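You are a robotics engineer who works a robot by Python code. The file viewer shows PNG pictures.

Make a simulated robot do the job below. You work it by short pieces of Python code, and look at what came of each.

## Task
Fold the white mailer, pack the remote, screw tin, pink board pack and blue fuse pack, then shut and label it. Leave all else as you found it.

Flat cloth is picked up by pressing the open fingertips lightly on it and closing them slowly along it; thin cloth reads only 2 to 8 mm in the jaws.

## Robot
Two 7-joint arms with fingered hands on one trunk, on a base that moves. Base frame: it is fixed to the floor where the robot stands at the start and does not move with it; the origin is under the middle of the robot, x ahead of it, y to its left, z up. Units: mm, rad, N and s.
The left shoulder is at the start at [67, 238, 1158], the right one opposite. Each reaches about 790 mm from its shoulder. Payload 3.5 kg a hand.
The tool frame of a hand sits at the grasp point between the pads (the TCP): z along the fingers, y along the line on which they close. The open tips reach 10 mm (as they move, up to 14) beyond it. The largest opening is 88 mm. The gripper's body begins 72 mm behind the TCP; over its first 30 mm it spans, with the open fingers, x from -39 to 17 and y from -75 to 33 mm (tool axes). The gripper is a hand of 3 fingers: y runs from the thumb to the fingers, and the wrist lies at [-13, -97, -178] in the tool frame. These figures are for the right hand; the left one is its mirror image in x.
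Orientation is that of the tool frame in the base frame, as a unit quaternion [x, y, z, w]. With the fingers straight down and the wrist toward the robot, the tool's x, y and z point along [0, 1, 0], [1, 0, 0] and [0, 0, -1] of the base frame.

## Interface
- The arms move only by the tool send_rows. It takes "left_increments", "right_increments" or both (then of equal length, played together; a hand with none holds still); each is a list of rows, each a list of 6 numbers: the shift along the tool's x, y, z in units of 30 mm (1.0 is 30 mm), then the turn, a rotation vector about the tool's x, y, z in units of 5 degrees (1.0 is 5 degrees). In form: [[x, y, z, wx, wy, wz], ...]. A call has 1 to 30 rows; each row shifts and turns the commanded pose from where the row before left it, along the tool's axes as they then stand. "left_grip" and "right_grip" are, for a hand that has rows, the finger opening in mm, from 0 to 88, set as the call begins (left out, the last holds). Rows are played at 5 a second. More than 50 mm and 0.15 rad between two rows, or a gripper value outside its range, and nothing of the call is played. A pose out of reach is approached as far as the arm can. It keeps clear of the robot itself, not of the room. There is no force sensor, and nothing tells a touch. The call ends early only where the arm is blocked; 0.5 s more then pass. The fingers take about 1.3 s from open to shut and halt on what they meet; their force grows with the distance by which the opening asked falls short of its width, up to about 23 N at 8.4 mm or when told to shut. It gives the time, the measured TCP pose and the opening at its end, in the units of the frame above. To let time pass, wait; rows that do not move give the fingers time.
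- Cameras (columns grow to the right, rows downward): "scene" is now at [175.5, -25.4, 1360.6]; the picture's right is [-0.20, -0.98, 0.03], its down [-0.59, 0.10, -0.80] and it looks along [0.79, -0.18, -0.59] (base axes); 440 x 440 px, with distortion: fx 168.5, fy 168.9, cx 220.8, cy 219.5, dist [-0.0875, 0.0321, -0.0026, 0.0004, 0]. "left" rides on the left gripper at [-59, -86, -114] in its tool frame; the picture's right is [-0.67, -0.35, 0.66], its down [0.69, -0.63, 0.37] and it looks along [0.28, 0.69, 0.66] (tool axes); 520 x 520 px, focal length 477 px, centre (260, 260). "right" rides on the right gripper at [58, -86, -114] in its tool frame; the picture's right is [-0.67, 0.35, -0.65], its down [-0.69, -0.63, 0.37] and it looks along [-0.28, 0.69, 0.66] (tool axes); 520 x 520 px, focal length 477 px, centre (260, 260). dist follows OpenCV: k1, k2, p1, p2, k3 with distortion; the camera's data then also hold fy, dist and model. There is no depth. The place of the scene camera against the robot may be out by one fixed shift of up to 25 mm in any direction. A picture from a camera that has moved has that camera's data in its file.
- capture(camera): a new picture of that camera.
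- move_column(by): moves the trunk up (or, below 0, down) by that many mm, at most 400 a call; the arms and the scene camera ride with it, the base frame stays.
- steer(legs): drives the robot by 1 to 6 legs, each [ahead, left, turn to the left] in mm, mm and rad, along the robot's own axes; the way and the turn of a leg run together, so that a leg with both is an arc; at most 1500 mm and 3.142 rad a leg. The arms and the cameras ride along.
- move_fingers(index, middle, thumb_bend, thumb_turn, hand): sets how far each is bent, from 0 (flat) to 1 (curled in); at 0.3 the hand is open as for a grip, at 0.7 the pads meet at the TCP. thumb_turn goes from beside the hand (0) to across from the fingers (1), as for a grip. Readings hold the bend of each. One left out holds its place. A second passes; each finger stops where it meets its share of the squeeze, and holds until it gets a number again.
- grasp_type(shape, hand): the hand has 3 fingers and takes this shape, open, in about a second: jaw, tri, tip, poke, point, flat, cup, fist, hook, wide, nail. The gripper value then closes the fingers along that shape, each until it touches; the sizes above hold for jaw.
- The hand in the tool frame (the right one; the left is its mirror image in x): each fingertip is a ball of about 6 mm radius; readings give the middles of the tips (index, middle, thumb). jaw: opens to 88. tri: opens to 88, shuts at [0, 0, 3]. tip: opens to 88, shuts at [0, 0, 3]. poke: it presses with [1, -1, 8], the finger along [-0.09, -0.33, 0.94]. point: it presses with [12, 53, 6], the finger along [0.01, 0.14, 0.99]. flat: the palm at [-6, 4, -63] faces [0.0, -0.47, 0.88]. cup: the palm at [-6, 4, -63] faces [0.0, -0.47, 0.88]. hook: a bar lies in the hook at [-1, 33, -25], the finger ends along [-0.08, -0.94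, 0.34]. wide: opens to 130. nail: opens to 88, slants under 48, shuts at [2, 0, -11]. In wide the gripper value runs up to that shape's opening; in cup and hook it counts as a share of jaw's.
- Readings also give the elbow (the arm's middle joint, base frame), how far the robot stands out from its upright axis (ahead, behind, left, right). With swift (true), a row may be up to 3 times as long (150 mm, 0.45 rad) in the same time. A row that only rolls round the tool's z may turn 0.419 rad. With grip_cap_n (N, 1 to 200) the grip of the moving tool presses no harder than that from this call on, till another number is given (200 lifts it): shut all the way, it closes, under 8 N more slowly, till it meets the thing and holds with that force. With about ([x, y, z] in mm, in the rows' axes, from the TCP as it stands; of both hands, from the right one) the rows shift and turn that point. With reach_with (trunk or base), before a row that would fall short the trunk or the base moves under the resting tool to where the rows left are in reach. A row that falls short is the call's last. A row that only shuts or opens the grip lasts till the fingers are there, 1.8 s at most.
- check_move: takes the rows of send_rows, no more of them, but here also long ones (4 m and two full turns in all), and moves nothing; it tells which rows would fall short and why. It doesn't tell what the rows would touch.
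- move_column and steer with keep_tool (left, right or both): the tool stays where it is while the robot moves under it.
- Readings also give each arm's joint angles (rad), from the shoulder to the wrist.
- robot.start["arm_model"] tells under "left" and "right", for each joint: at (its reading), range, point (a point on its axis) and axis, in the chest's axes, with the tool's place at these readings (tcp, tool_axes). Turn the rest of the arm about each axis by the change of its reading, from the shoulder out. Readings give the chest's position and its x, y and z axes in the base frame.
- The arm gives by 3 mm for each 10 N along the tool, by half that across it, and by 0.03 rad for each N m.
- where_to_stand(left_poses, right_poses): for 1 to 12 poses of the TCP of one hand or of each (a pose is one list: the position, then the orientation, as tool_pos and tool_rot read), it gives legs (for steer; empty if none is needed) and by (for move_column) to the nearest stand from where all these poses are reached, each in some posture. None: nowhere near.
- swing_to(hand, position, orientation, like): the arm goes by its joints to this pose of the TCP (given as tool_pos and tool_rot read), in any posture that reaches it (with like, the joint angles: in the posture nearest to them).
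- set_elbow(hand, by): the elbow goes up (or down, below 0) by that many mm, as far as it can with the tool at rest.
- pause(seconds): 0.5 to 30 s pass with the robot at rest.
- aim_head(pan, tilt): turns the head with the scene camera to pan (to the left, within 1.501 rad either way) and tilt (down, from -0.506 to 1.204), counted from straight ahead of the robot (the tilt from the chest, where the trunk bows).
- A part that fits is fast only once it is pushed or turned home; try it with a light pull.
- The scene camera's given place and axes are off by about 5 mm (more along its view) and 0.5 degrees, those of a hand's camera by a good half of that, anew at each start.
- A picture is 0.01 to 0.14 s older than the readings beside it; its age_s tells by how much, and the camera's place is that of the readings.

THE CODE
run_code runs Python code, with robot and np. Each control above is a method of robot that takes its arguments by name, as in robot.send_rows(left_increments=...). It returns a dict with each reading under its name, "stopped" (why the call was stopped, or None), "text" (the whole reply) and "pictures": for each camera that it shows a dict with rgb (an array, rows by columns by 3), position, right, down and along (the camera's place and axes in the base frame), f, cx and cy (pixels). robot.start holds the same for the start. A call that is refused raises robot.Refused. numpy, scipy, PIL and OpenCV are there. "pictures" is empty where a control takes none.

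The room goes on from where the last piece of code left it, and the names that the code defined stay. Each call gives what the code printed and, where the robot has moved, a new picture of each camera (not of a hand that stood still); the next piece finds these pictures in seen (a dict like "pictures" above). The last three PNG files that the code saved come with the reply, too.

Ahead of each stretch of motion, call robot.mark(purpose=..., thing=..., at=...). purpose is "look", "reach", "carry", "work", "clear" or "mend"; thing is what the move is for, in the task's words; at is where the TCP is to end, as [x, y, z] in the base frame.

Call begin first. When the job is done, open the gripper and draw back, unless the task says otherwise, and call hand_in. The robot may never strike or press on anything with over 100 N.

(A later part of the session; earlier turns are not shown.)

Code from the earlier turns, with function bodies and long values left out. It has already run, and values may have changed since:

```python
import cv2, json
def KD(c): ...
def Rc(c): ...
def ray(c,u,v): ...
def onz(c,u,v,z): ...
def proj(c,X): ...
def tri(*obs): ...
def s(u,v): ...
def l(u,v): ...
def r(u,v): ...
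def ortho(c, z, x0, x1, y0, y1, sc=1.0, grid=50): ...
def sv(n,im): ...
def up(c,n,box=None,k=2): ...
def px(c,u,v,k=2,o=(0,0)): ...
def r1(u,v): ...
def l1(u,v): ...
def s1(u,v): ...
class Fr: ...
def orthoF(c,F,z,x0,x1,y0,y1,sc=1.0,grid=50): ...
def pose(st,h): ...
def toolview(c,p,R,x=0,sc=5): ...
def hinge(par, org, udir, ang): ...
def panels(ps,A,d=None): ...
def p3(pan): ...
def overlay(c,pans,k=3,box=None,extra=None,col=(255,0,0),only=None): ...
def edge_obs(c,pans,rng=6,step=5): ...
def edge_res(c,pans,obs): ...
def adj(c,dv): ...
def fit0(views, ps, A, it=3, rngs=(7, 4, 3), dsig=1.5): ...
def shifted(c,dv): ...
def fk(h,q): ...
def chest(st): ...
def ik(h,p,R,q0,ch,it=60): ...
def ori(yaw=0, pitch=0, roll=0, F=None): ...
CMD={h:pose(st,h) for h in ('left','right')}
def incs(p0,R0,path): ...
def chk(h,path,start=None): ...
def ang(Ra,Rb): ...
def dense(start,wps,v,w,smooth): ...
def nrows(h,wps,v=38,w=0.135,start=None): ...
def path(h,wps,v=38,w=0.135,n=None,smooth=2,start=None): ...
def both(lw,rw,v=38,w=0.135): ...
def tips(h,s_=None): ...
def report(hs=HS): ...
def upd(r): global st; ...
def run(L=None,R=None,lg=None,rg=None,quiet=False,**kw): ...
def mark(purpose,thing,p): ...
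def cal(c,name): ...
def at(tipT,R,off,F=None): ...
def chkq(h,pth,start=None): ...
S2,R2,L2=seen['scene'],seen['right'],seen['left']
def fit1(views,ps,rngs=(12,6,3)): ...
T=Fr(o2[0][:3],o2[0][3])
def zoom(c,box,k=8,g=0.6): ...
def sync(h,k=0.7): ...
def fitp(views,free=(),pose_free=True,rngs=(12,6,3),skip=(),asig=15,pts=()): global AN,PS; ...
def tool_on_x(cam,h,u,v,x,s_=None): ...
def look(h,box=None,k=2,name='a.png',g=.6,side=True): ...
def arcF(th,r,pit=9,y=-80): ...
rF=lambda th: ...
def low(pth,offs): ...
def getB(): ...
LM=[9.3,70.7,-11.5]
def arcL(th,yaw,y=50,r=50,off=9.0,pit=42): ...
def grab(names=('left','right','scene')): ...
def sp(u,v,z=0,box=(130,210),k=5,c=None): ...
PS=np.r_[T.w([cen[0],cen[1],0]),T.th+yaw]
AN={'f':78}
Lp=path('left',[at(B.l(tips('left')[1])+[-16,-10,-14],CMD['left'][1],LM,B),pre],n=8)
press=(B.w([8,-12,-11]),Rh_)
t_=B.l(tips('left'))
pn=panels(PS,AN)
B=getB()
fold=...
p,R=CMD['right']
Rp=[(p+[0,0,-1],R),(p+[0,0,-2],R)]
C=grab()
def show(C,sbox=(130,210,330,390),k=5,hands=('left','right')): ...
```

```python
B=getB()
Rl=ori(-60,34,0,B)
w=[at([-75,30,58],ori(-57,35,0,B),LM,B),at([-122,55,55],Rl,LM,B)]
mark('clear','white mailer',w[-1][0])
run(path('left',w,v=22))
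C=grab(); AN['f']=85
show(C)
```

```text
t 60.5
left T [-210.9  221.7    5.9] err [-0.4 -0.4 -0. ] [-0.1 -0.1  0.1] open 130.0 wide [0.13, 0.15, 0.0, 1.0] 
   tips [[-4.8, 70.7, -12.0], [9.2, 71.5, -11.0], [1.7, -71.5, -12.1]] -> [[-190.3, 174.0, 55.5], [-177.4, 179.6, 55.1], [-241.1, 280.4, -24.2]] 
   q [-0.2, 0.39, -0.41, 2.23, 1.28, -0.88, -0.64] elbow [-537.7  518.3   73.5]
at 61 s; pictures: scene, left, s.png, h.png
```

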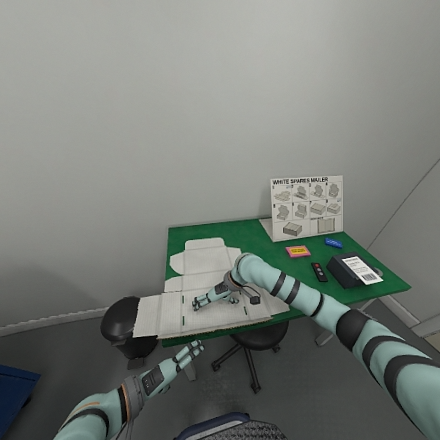

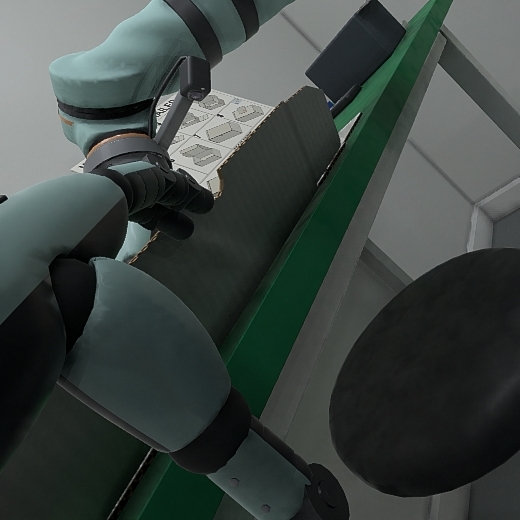

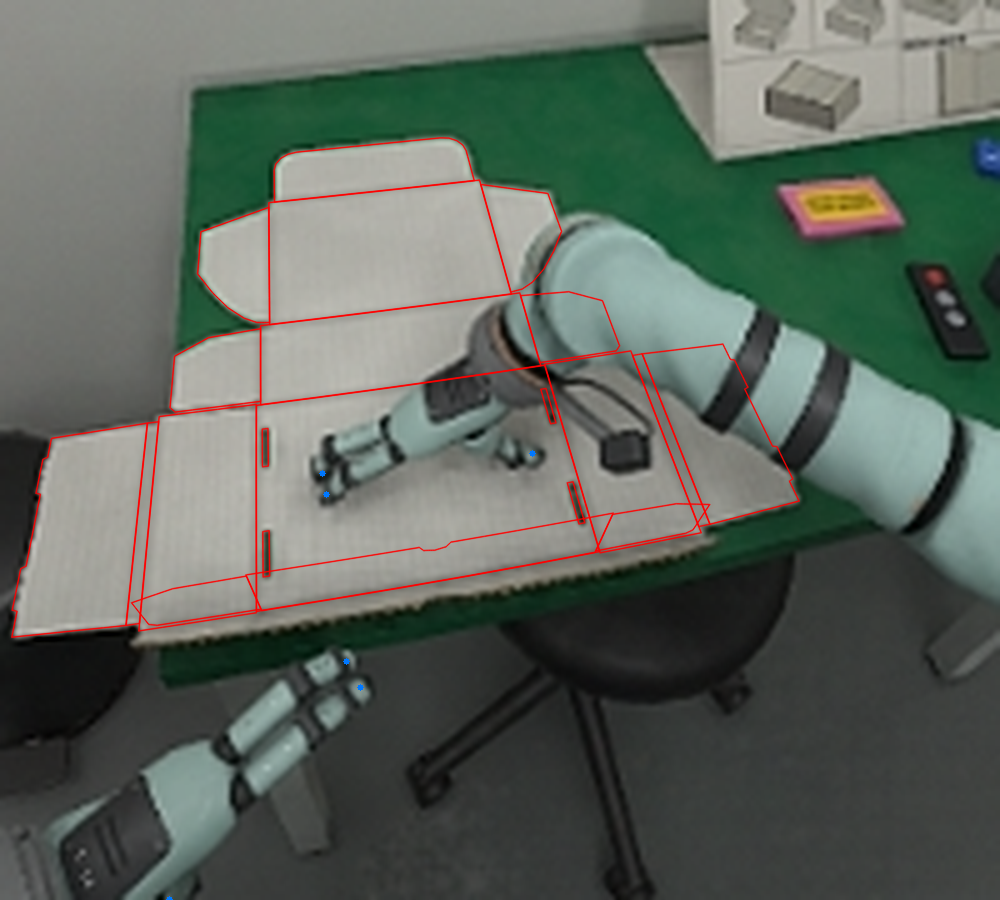

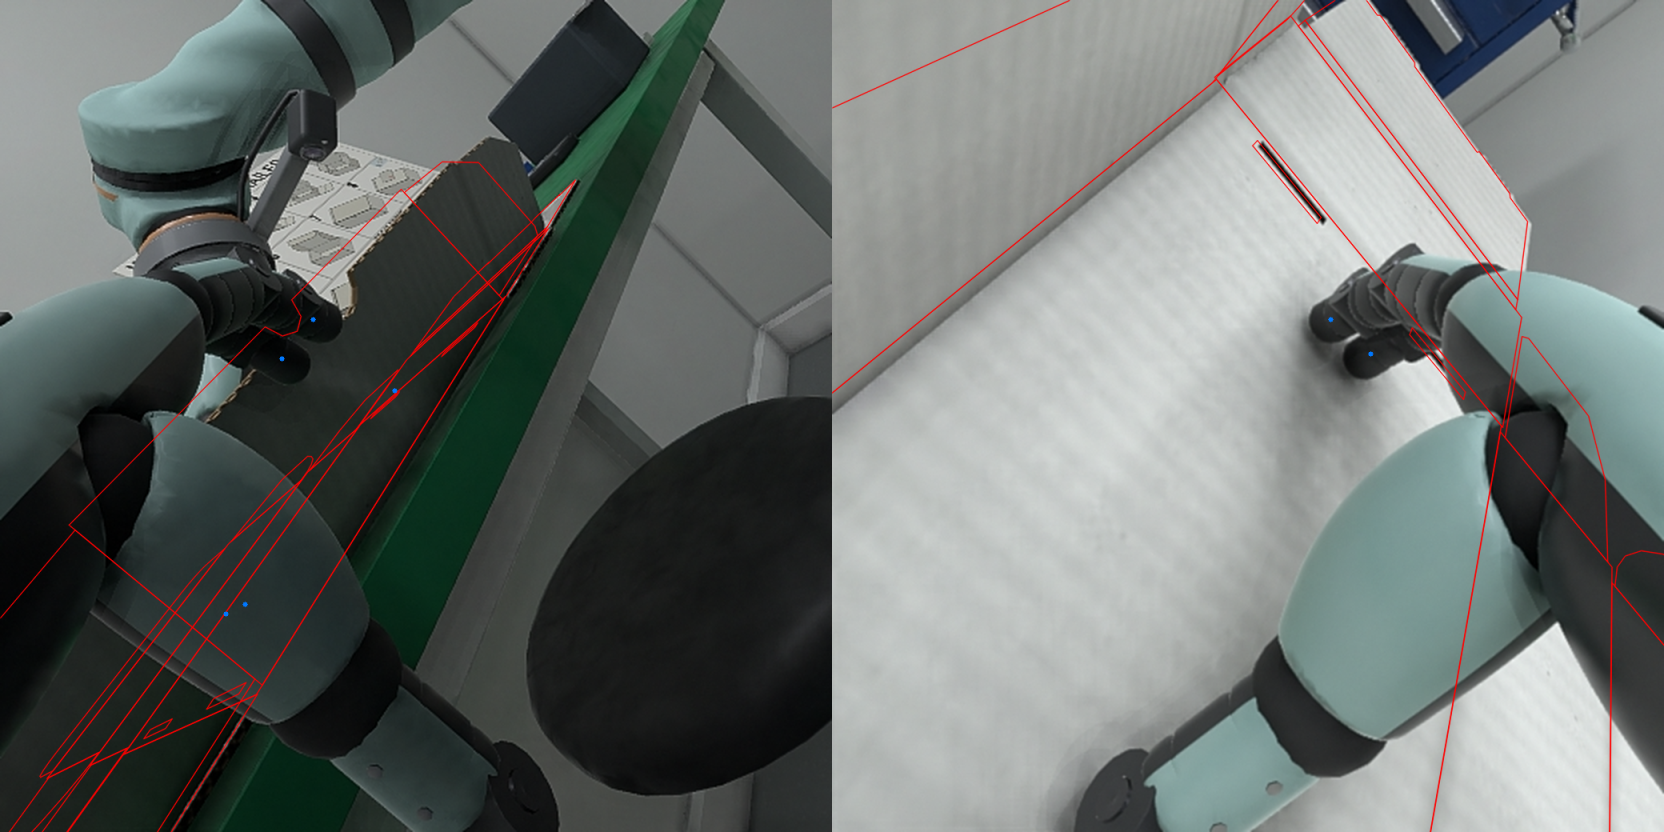

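```python
AN['f']=59
cams=fitp([(C['scene'],'scene')],free=['f'],rngs=(8,5,4))
show(C,hands=('left',))
print(getB().l(tips('left')))
```

```text
[(119, 0.15)] []
pose [-57.4 121.9   0. ] yaw -1.31 {'f': (59.0, 15.0)}
[[-134.    49.    55.5]
 [-121.3   54.9   55.1]
 [-187.2  154.3  -24.2]]
at 61 s; pictures: s.png, h.png
```

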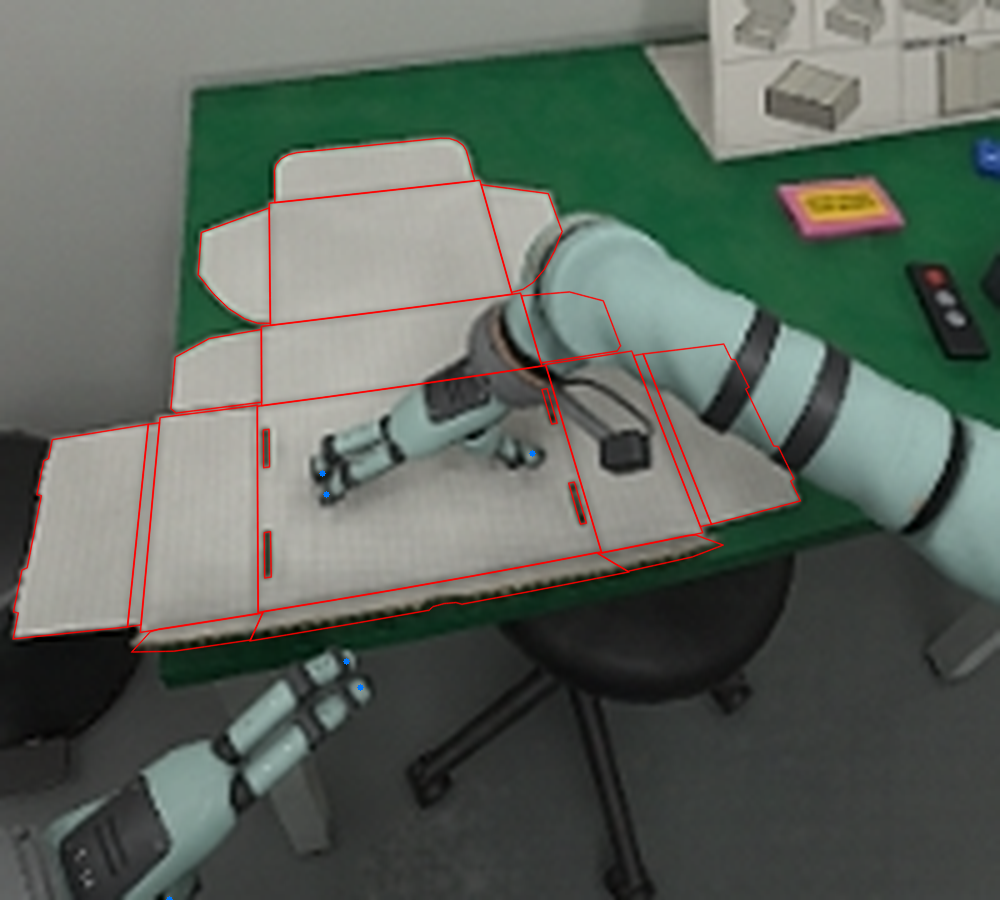

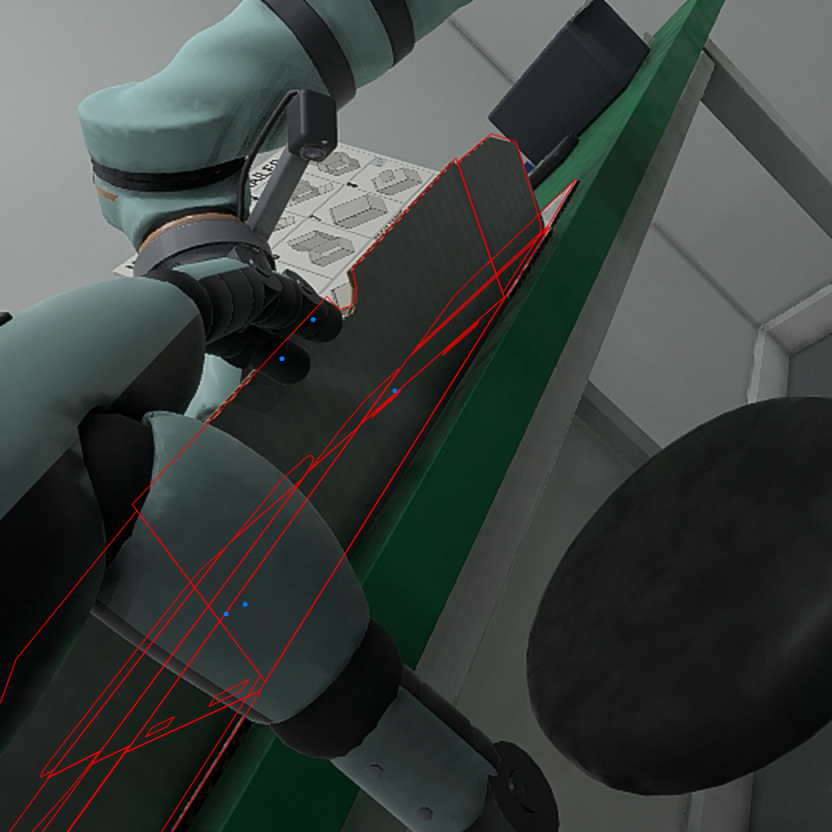

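```python
AN['f']=60; B=getB(); sync('left',.5)
p,R=CMD['right']; d=B.R@np.array([36.,0,0])
w=[(p+[0,0,12],R),(p+d+[0,0,13],R)]; press=(p+d+[0,0,1],R)
Rp=path('right',w,v=16,smooth=.7); Rp+=path('right',[press],v=7,start=w[-1])
ths=(56,66,80,94,108,122,135,147,157,164,168)
fold=[arcL(t,np.interp(t,[56,168],[-56,-42]),y=np.interp(t,[56,100],[40,26]),pit=np.interp(t,[56,168],[33,10]),r=np.interp(t,[56,168],[56,54]),off=8.5) for t in ths]
pre=arcL(46,-58,y=48,pit=34,r=62,off=8.5)
Lp=[CMD['left']]*(len(Rp)-3)+path('left',[pre],n=3)+fold
print(len(Lp),chk('left',Lp)[:60]); print([B.l(p+R@np.array([1.7,-71.5,-12.1])).round().tolist() for p,R in fold])
mark('work','white mailer',fold[-1][0])
run(Lp,Rp)
C=grab(); AN['f']=168
cams=fitp([(C['scene'],'scene')],rngs=(10,6,4),skip=('f','efL','efR'))
show(C)
```

```text
19 every row is in reach
left fingertips at the last pose, as n
[[-181.0, 135.0, -37.0], [-177.0, 132.0, -26.0], [-169.0, 128.0, -14.0], [-161.0, 124.0, -6.0], [-152.0, 121.0, 0.0], [-143.0, 120.0, 3.0], [-137.0, 119.0, 3.0], [-132.0, 117.0, 1.0], [-129.0, 116.0, -2.0], [-128.0, 115.0, -4.0], [-127.0, 114.0, -6.0]]
t 64.8
left T [-135.4  187.3    5.8] err [-4.8 -0.7 11.2] [-1.9 -3.1 -0.8] open 130.0 wide [0.13, 0.13, 0.0, 1.0] 
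   tips [[-5.7, 70.1, -11.6], [4.8, 73.4, -13.8], [1.7, -71.5, -12.1]] -> [[-92.7, 137.4, 33.5], [-83.5, 143.0, 36.5], [-186.2, 238.9, 0.8]] 
   q [0.16, 0.21, -0.57, 2.14, 0.63, -1.37, 0.33] elbow [-427.8  463.5   50.7]
right T [-24.7 115.3  -5.5] err [-2.9  4.   6.5] [ 0.5 -0.4  0. ] open 129.6 wide [0.13, 0.15, 0.0, 1.0] 
   tips [[6.3, 69.8, -11.3], [-10.1, 71.2, -11.0], [0.0, -71.0, -12.6]] -> [[-29.9, 185.0, 7.0], [-13.5, 186.2, 6.8], [-25.9, 44.1, 5.9]] 
   q [0.82, 0.52, -0.67, 1.44, 1.73, -1.46, -0.47] elbow [-237.4 -161.9  159.2]
[(114, 0.17)] []
pose [-53.5 120.9   0. ] yaw -0.43 {}
at 65 s; pictures: scene, right, left, s.png, h.png
```

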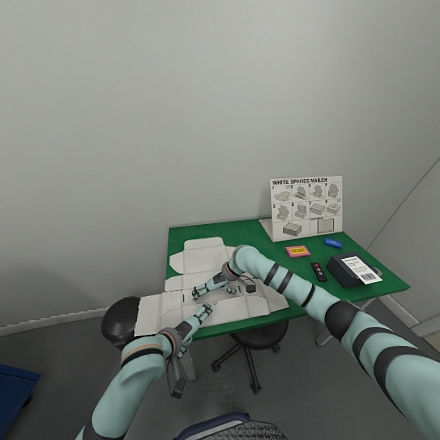

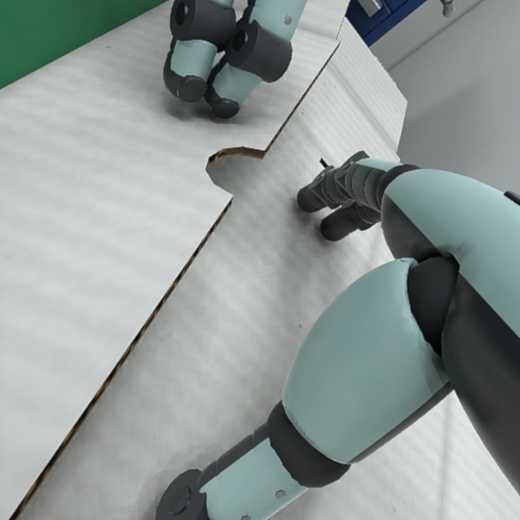

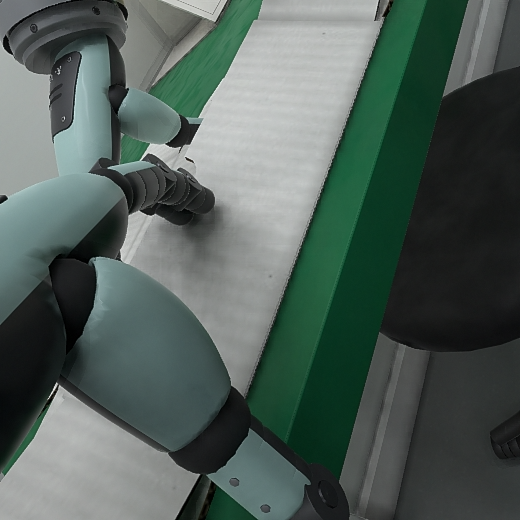

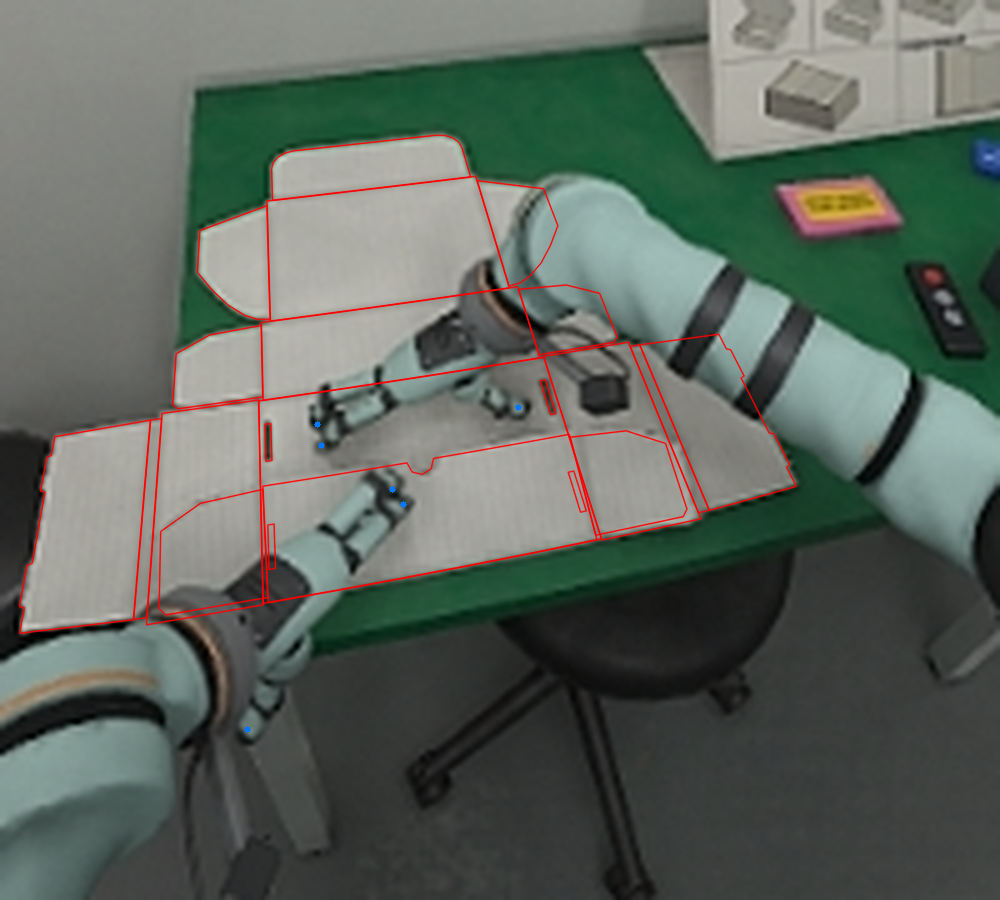

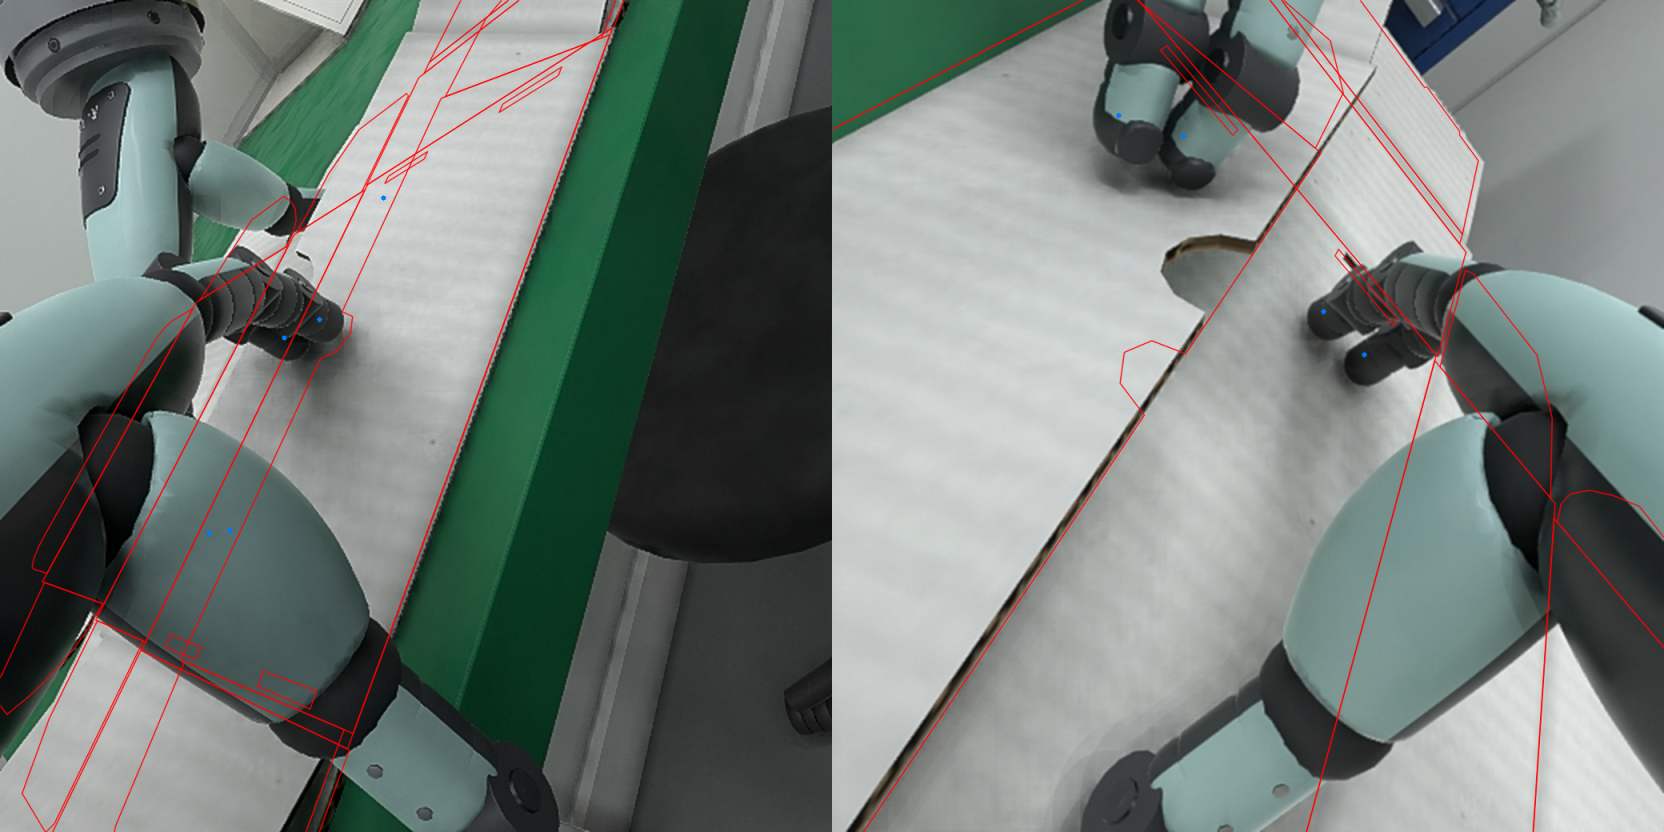

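```python
C_lim=C
p,R=CMD['left']; d=T.R@np.array([-5.,0,13])
run([(p+d*.5,R),(p+d,R)])
C=grab(('right',)); 
upd(robot.pause(seconds=12)); report(('left',))
B=getB(); 
w=[at([-62,30,56],ori(-50,20,0,B),LM,B),at([-112,50,58],ori(-58,30,0,B),LM,B)]
mark('clear','white mailer',w[-1][0])
run(path('left',w,v=22))
C=grab(); AN['f']=70
show(C)
for a in (140,145,150):
    print(a,proj(cal(C_lim['right'],'right'),p3(panels(PS,{'f':a})['f'])[[2,6]]))
```

```text
t 65.7
left T [-138.4  184.7   12.8] err [-2.8 -3.3  5.2] [-0.6 -1.5 -1. ] open 128.5 wide [0.13, 0.14, 0.0, 1.0] 
   tips [[-5.7, 70.1, -11.6], [9.3, 72.8, -10.4], [1.7, -71.5, -12.1]] -> [[-95.1, 134.1, 38.1], [-82.5, 142.8, 37.6], [-189.1, 236.5, 10.4]] 
   q [0.21, 0.24, -0.61, 2.17, 0.66, -1.45, 0.44] elbow [-415.4  466.4   55. ]
left T [-135.8  187.    13.4] err [-0.1 -0.9  5.8] [-0.8 -1.4 -0.2] open 130.2 wide [0.13, 0.15, 0.0, 1.0] 
   tips [[-5.7, 70.1, -11.6], [9.2, 71.4, -10.9], [1.7, -71.5, -12.1]] -> [[-91.7, 137.1, 38.8], [-80.4, 147.0, 38.5], [-187.2, 238.2, 10.9]] 
   q [0.21, 0.24, -0.6, 2.17, 0.65, -1.46, 0.45] elbow [-412.7  467.6   54. ]
t 80.0
left T [-199.6  215.    12.3] err [ 2.5  0.9 -0.4] [ 0.2  0.1 -0.2] open 129.6 wide [0.13, 0.15, 0.0, 1.0] 
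   tips [[-5.7, 70.1, -11.6], [9.2, 71.4, -10.9], [1.7, -71.5, -12.1]] -> [[-175.8, 165.0, 57.2], [-162.3, 171.5, 57.2], [-233.6, 274.0, -12.7]] 
   q [0.01, 0.64, -0.65, 2.28, 0.82, -0.69, -0.07] elbow [-471.8  583.3   95.2]
140 [[254.  128.5]
 [226.4 164.4]]
145 [[251.3 149.5]
 [224.4 186.4]]
150 [[247.  168.4]
 [220.6 206.1]]
at 80 s; pictures: scene, left, s.png, h.png
```

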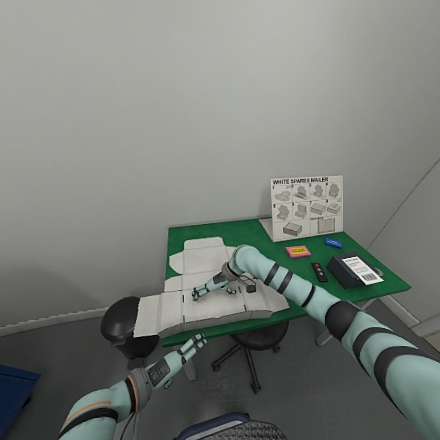

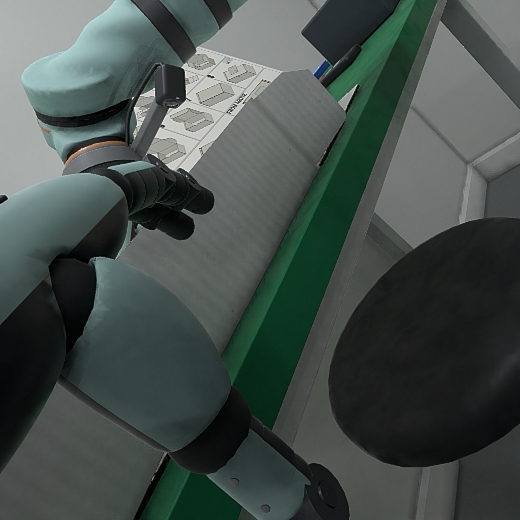

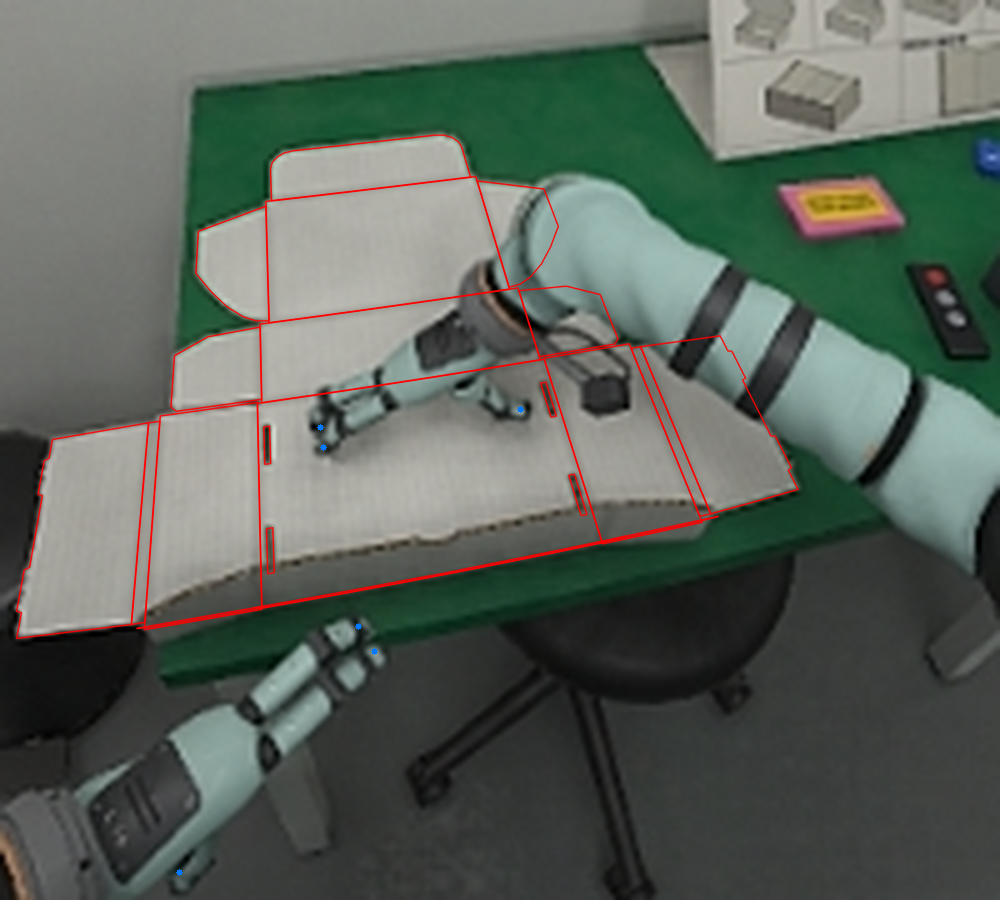

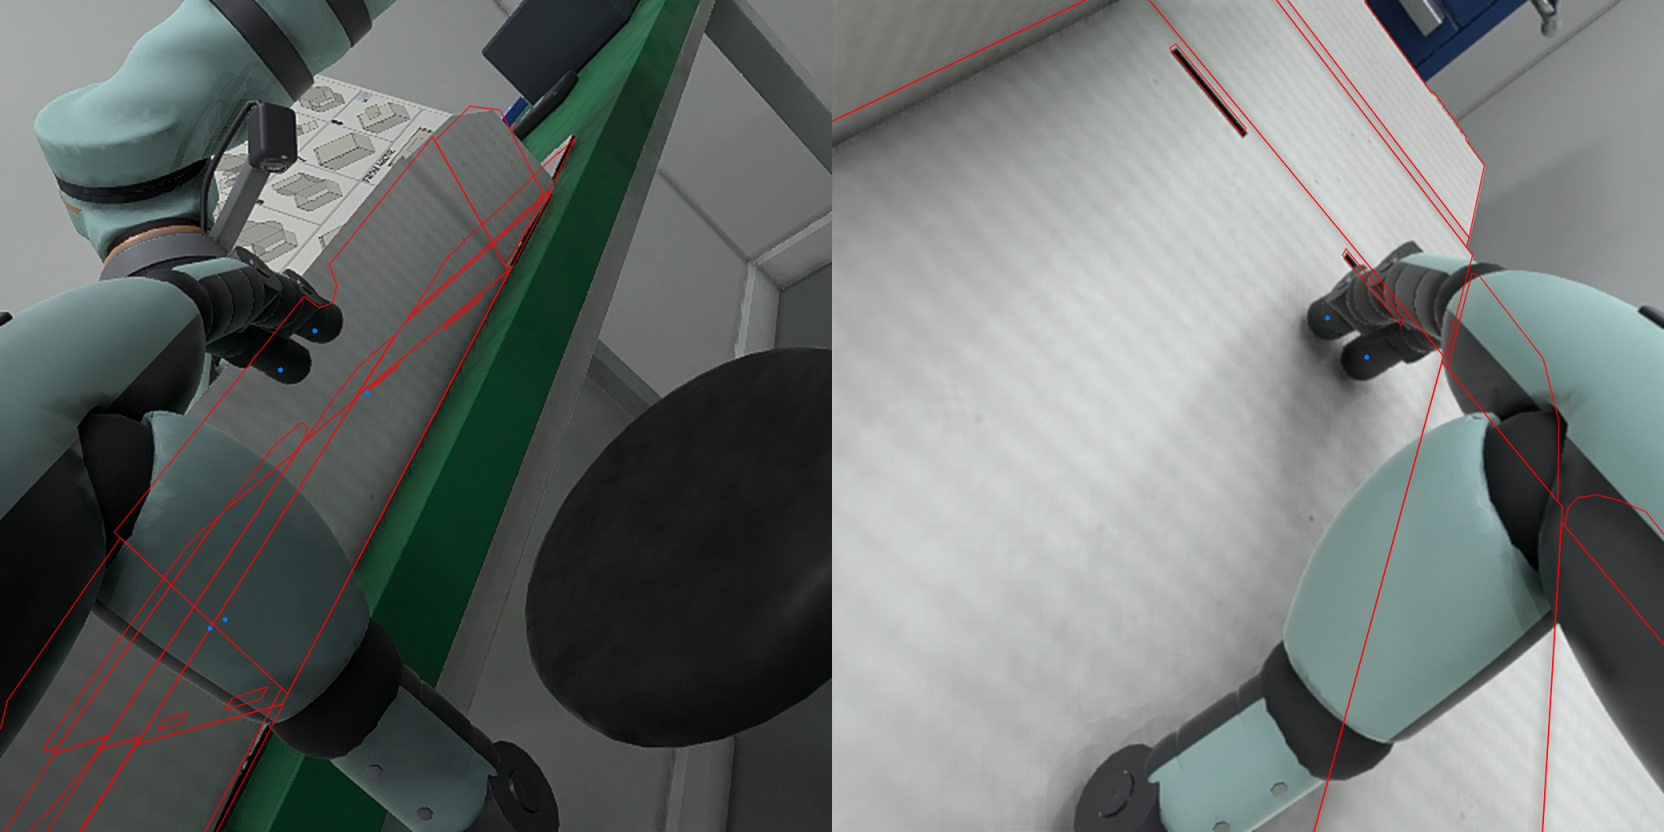

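```python
AN.update(f=88,efL=-20,efR=-20)
pn=panels(PS,AN)
sv('h.png',np.hstack([overlay(cal(C['left'],'left'),pn,5,(180,50,370,240),only=('f','efR','sR')),overlay(cal(C['scene'],'scene'),pn,7,(145,260,285,396))[:950]]))
sv('a.png',np.hstack([zoom(C_lim['left'],(200,0,420,220),4,1),zoom(C_lim['right'],(220,0,440,220),4,1)]))
```

```text
at 80 s; pictures: h.png, a.png
```

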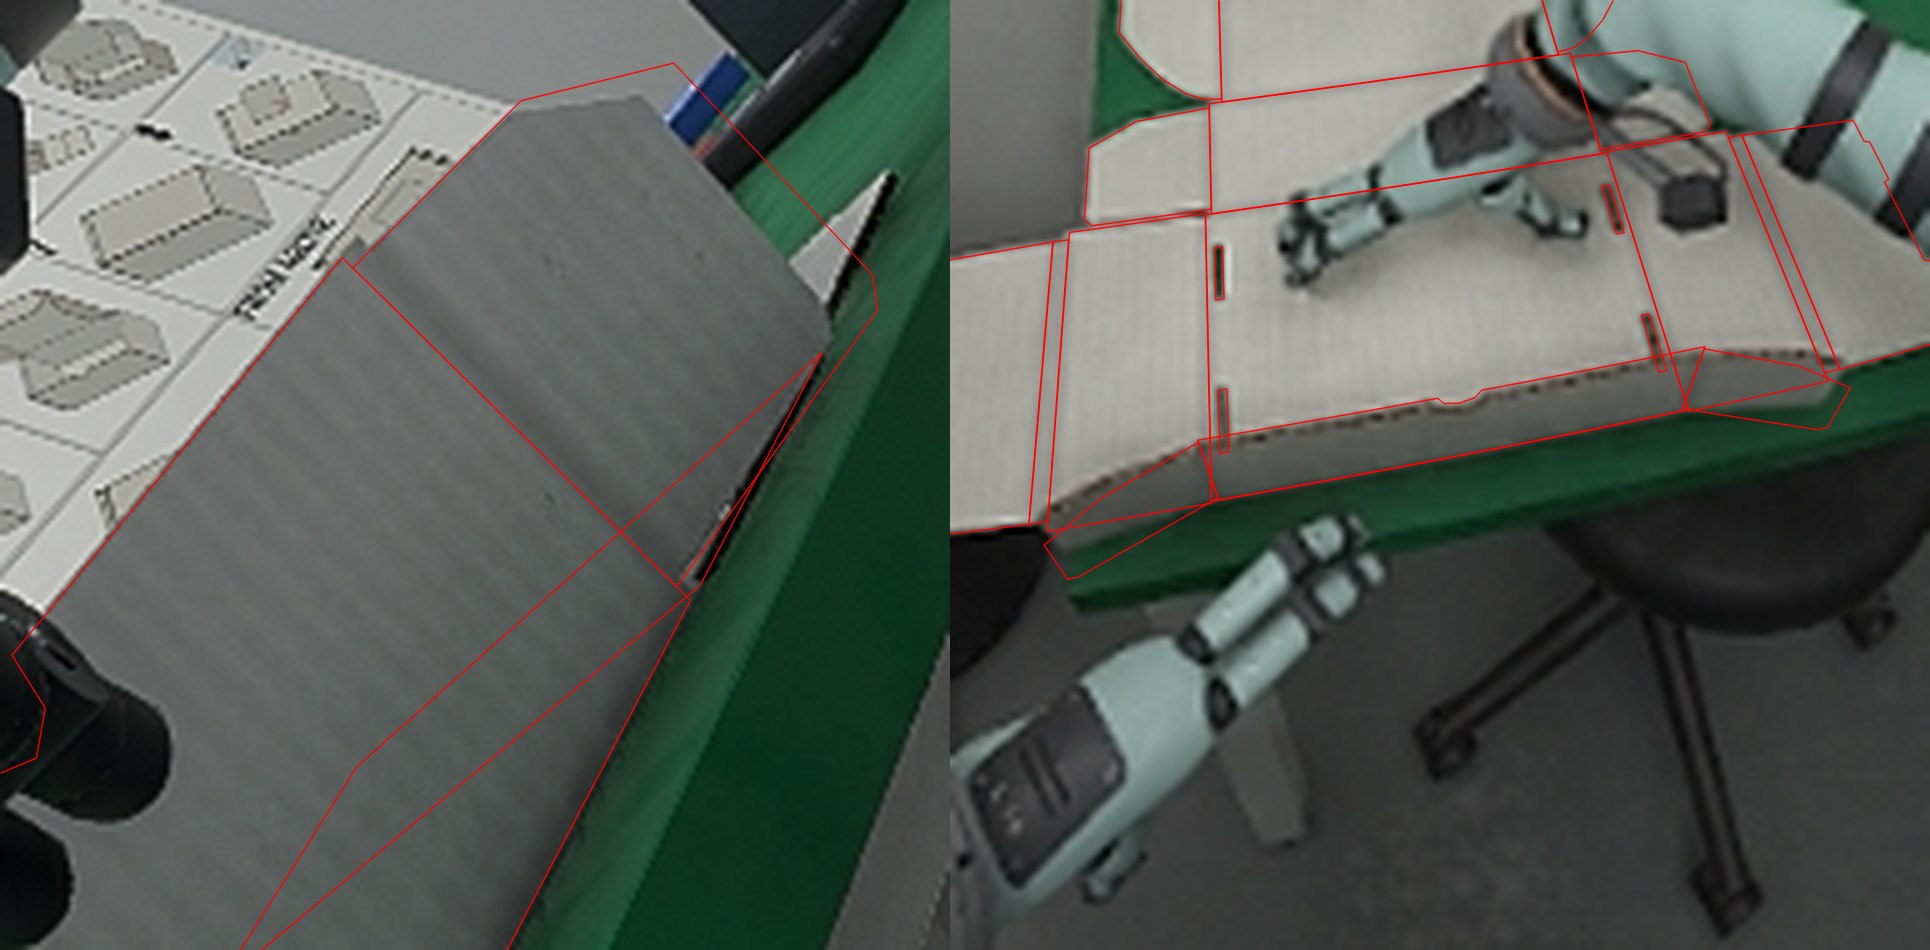

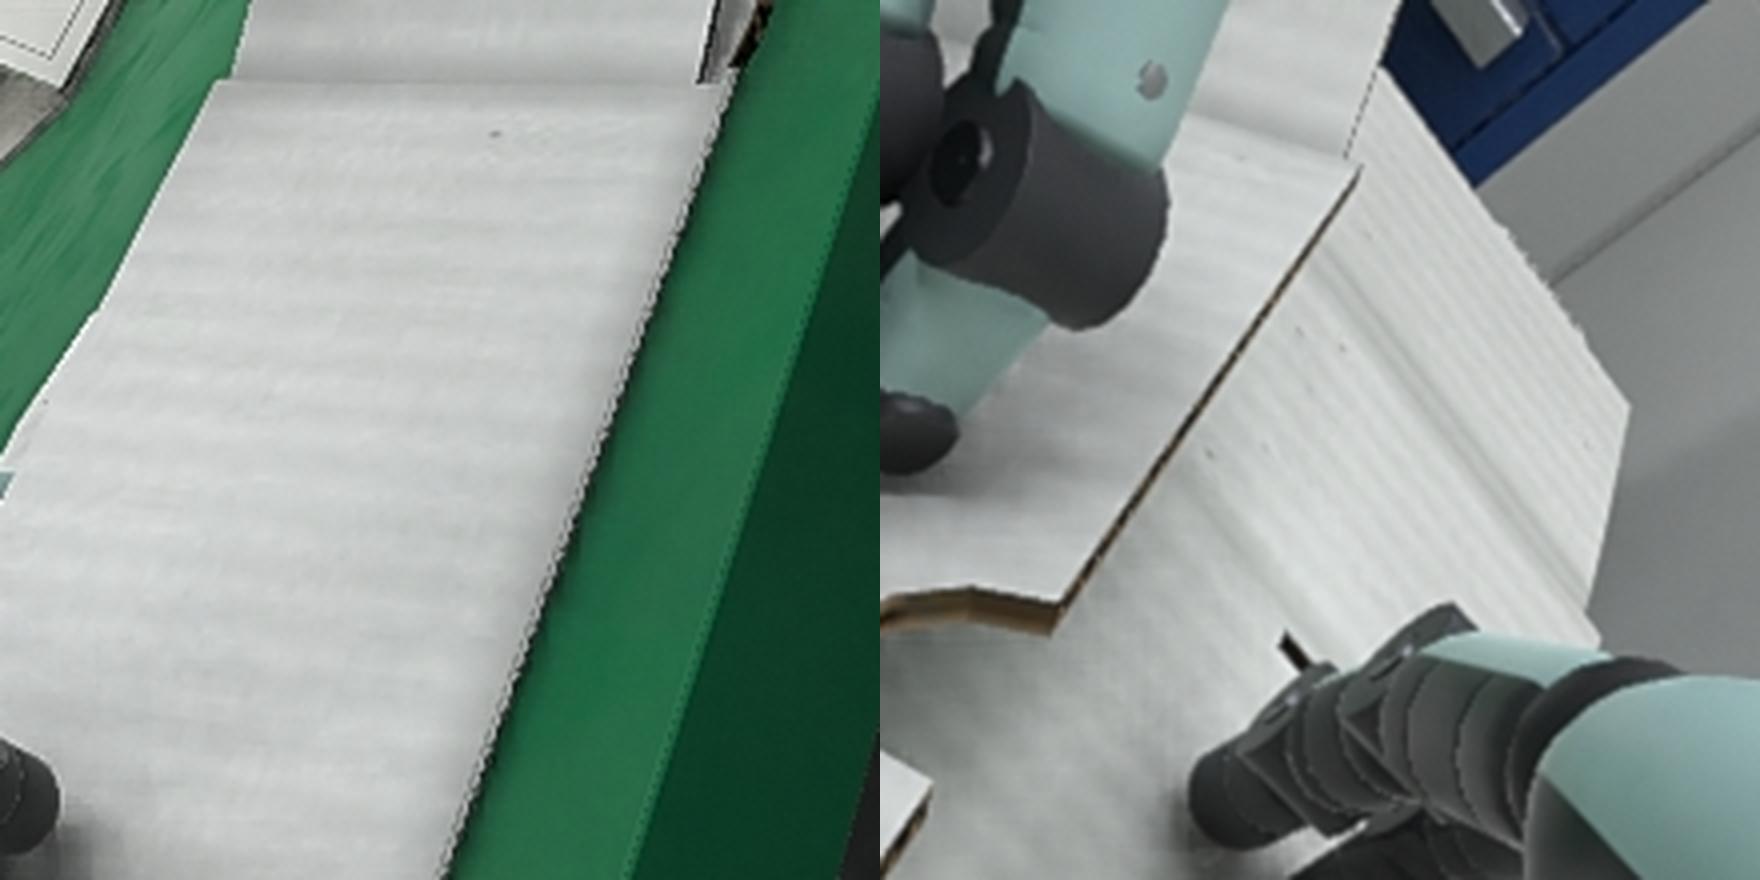

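```python
AN.update(f=88,efL=-11,efR=-11)
print('bin lid',[T.l(tri((cal(R2,'right'),186,254),(cal(C['scene'],'scene'),124,314))[0])])
B=getB(); B2=Fr(T.w([-85,178,0]),T.th+np.radians(12))
LI=[-5.2,70.4,-11.8]
sync('left',.6)
# right: up, turn, down astride the front wall
p,R=CMD['right']; Rg=ori(0,-10,0,B)
pin=(B.w([-72,-35,44]),Rg)
rw=[(p+[0,0,45],R),(B.w([0,-25,95]),ori(65,-3,0,B)),(B.w([-60,-35,100]),ori(8,-9,0,B)),(B.w([-72,-35,85]),Rg),pin]
hov=at([127,205,112],ori(-102,50,0,B2),LI,B2)
lw=[at([-215,235,120],ori(-66,22),LI),at([-120,345,140],ori(-80,22),LI),at([-35,395,130],ori(-88,35),LI),hov]
Lp,Rp=both(lw,rw)
print(len(Lp),chk('left',Lp)[:300]); 
sl=(B2.w([-72,-35,44]),ori(0,-10,0,B2))
print(chk('right',Rp+[sl])[:300])
print([T.l(p+R@np.array([1.7,-71.5,-12.1])).round().tolist() for p,R in Lp[::2]])
print([B.l(p+R@np.array([0,-50,8])).round().tolist() for p,R in Rp[::2]])
```

```text
bin lid [array([ 204.9,  611.8, -455.5])]
15 every row is in reach
left fingertips at the last pose, as now bent (base frame): [[899.0, 670.0, 913.0], [913.0, 665.0, 913.0], [932.0, 756.0, 806.0]]
every row is in reach
right fingertips at the last pose, as now bent (base frame): [[752.0, 448.0, 847.0], [751.0, 433.0, 846.0], [613.0, 456.0, 873.0]]
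[[-240.0, 288.0, 1.0], [-255.0, 337.0, 47.0], [-233.0, 386.0, 72.0], [-182.0, 433.0, 80.0], [-129.0, 476.0, 82.0], [-66.0, 500.0, 61.0], [-18.0, 506.0, 30.0], [4.0, 496.0, 3.0]]
[[31.0, -59.0, 1.0], [8.0, -65.0, 53.0], [-24.0, -70.0, 87.0], [-51.0, -66.0, 93.0], [-76.0, -58.0, 95.0], [-98.0, -49.0, 98.0], [-118.0, -38.0, 87.0], [-123.0, -35.0, 45.0]]
at 80 s; pictures: scene
```

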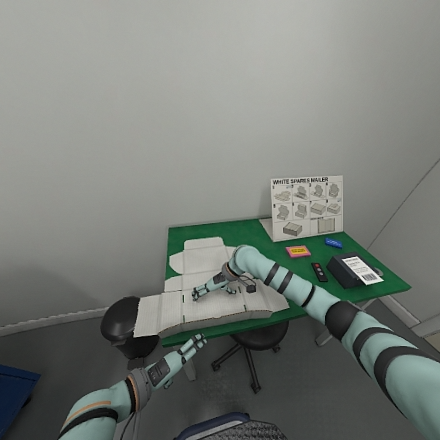

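```python
mark('reach','white mailer',pin[0])
run(Lp,Rp,rg=50)
C=grab(); 
cams=fitp([(C['scene'],'scene')],rngs=(10,6,4),skip=('f','efL','efR'))
show(C,hands=('right',))
```

```text
t 84.0
left T [  1.5 440.3  49.9] err [-0.4 -0.9 -0.6] [ 0.1  0.1 -0.1] open 129.6 wide [0.13, 0.15, 0.0, 1.0] 
   tips [[-5.7, 70.1, -11.6], [9.2, 71.4, -10.9], [1.7, -71.5, -12.1]] -> [[-4.3, 404.0, 111.0], [10.6, 402.6, 111.5], [3.2, 495.6, 3.0]] 
   q [0.76, 0.61, -0.06, 0.65, 2.88, -2.26, -0.97] elbow [-252.8  554.6  172.8]
right T [-127.6   86.    44.7] err [-1.8 -0.5  0.7] [-0.1 -0.2  0.1] open 52.4 wide [0.47, 0.47, 0.46, 0.99] 
   tips [[5.0, 30.3, 3.3], [-9.0, 30.8, 3.7], [-0.3, -32.2, 3.0]] -> [[-98.2, 90.8, 36.3], [-97.9, 76.8, 35.9], [-159.8, 85.9, 47.2]] 
   q [0.88, 0.72, -1.04, 2.24, 1.3, -2.15, 2.17] elbow [-237.3 -206.3  193.1]
[(155, 0.16)] []
pose [-54.2 120.9   0. ] yaw -0.47 {}
at 84 s; pictures: scene, right, left, s.png, h.png
```

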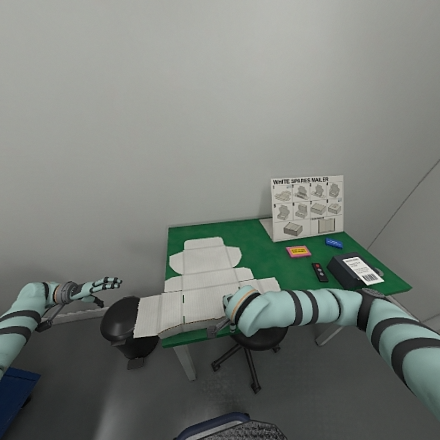

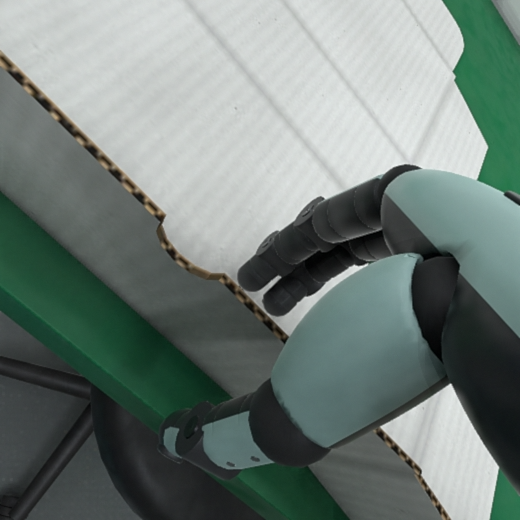

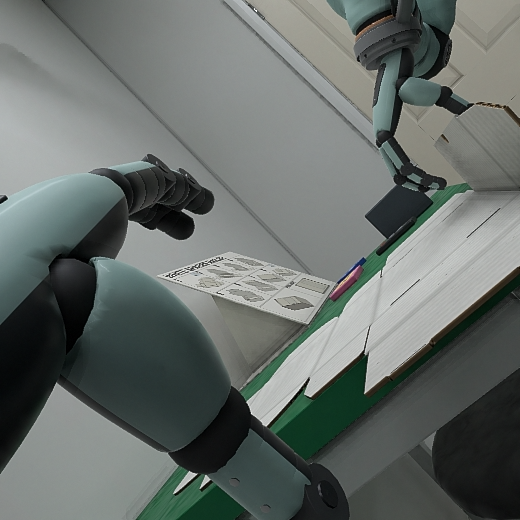

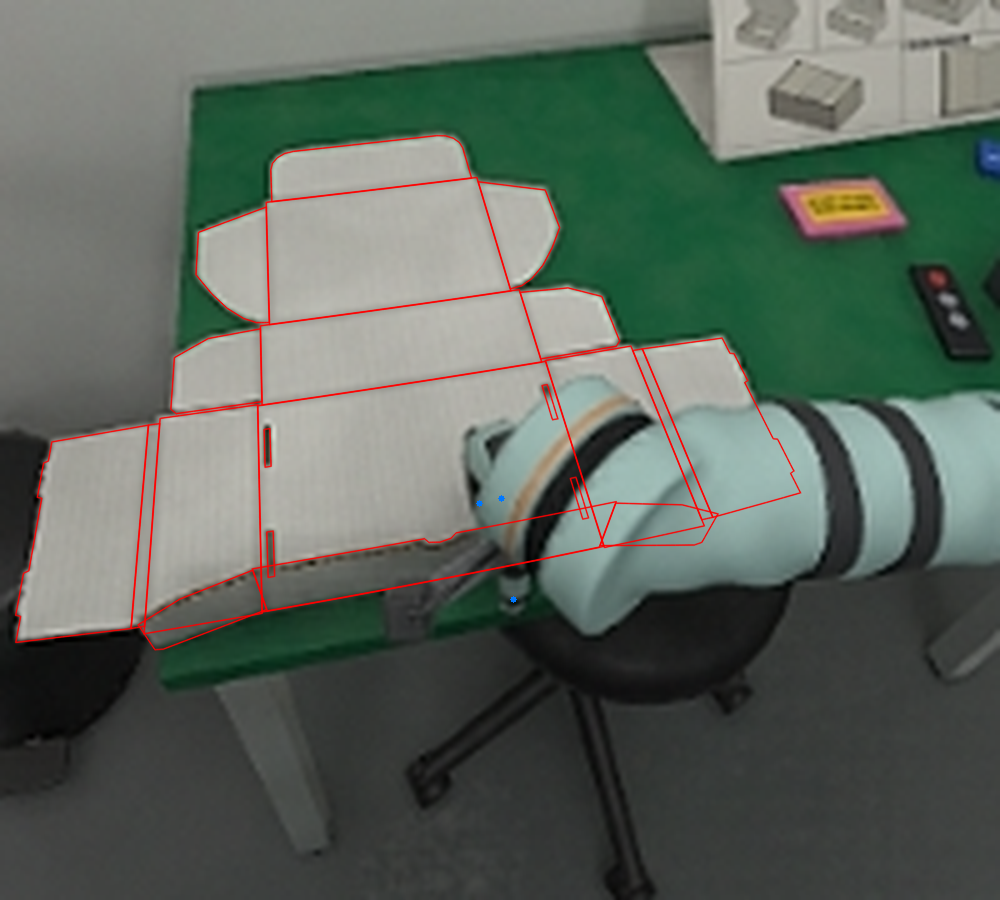

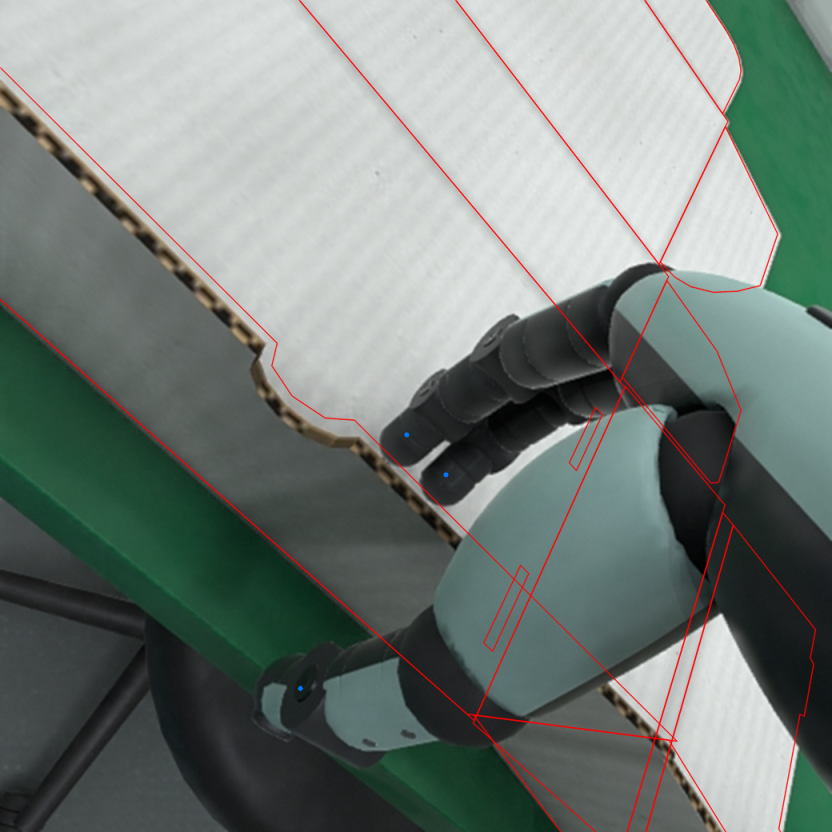

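```python
sync('right',.6); B=getB()
pin=(B.w([-73,-35,44]),ori(0,-10,0,B))
sl=(B2.w([-73,-35,44.5]),ori(0,-10,0,B2))
mark('carry','white mailer',sl[0])
run(None,[pin],rg=0,grip_cap_n=12)
run(None,path('right',[sl],v=16,w=.06))
C=grab(); PS=np.r_[B2.o,B2.th]
cams=fitp([(C['scene'],'scene')],rngs=(20,10,4),skip=('f','efL','efR'))
show(C,(100,210,320,400),hands=None)
```

```text
t 84.7
right T [-127.6   86.1   44.7] err [-0.1 -0.4  0.7] [-0.1 -0.2 -0. ] open 39.3 wide [0.53, 0.54, 0.53, 1.0] 
   tips [[4.5, 25.2, 3.8], [-9.3, 23.5, 4.1], [-0.2, -28.0, 2.6]] -> [[-103.4, 90.4, 36.7], [-105.2, 76.6, 36.7], [-155.6, 86.1, 46.9]] 
   q [0.88, 0.72, -1.04, 2.24, 1.3, -2.15, 2.17] elbow [-237.3 -206.3  193.1]
t 86.3
right T [-148.8  129.8   45.2] err [0.3 1.2 0.7] [-0.1 -0.2  0. ] open 6.2 wide [0.7, 0.7, 0.66, 1.0] 
   tips [[5.5, 8.6, 1.6], [-9.3, 5.1, 3.3], [0.5, -6.1, 1.3]] -> [[-141.9, 136.9, 42.1], [-142.5, 121.6, 41.1], [-155.0, 129.0, 45.0]] 
   q [0.91, 0.62, -1.08, 2.24, 1.26, -2.13, 2.03] elbow [-228.  -176.9  181. ]
[(15, 0.64)] []
pose [-96.6 190.7   0. ] yaw 12.63 {}
at 86 s; pictures: scene, right, s.png
```

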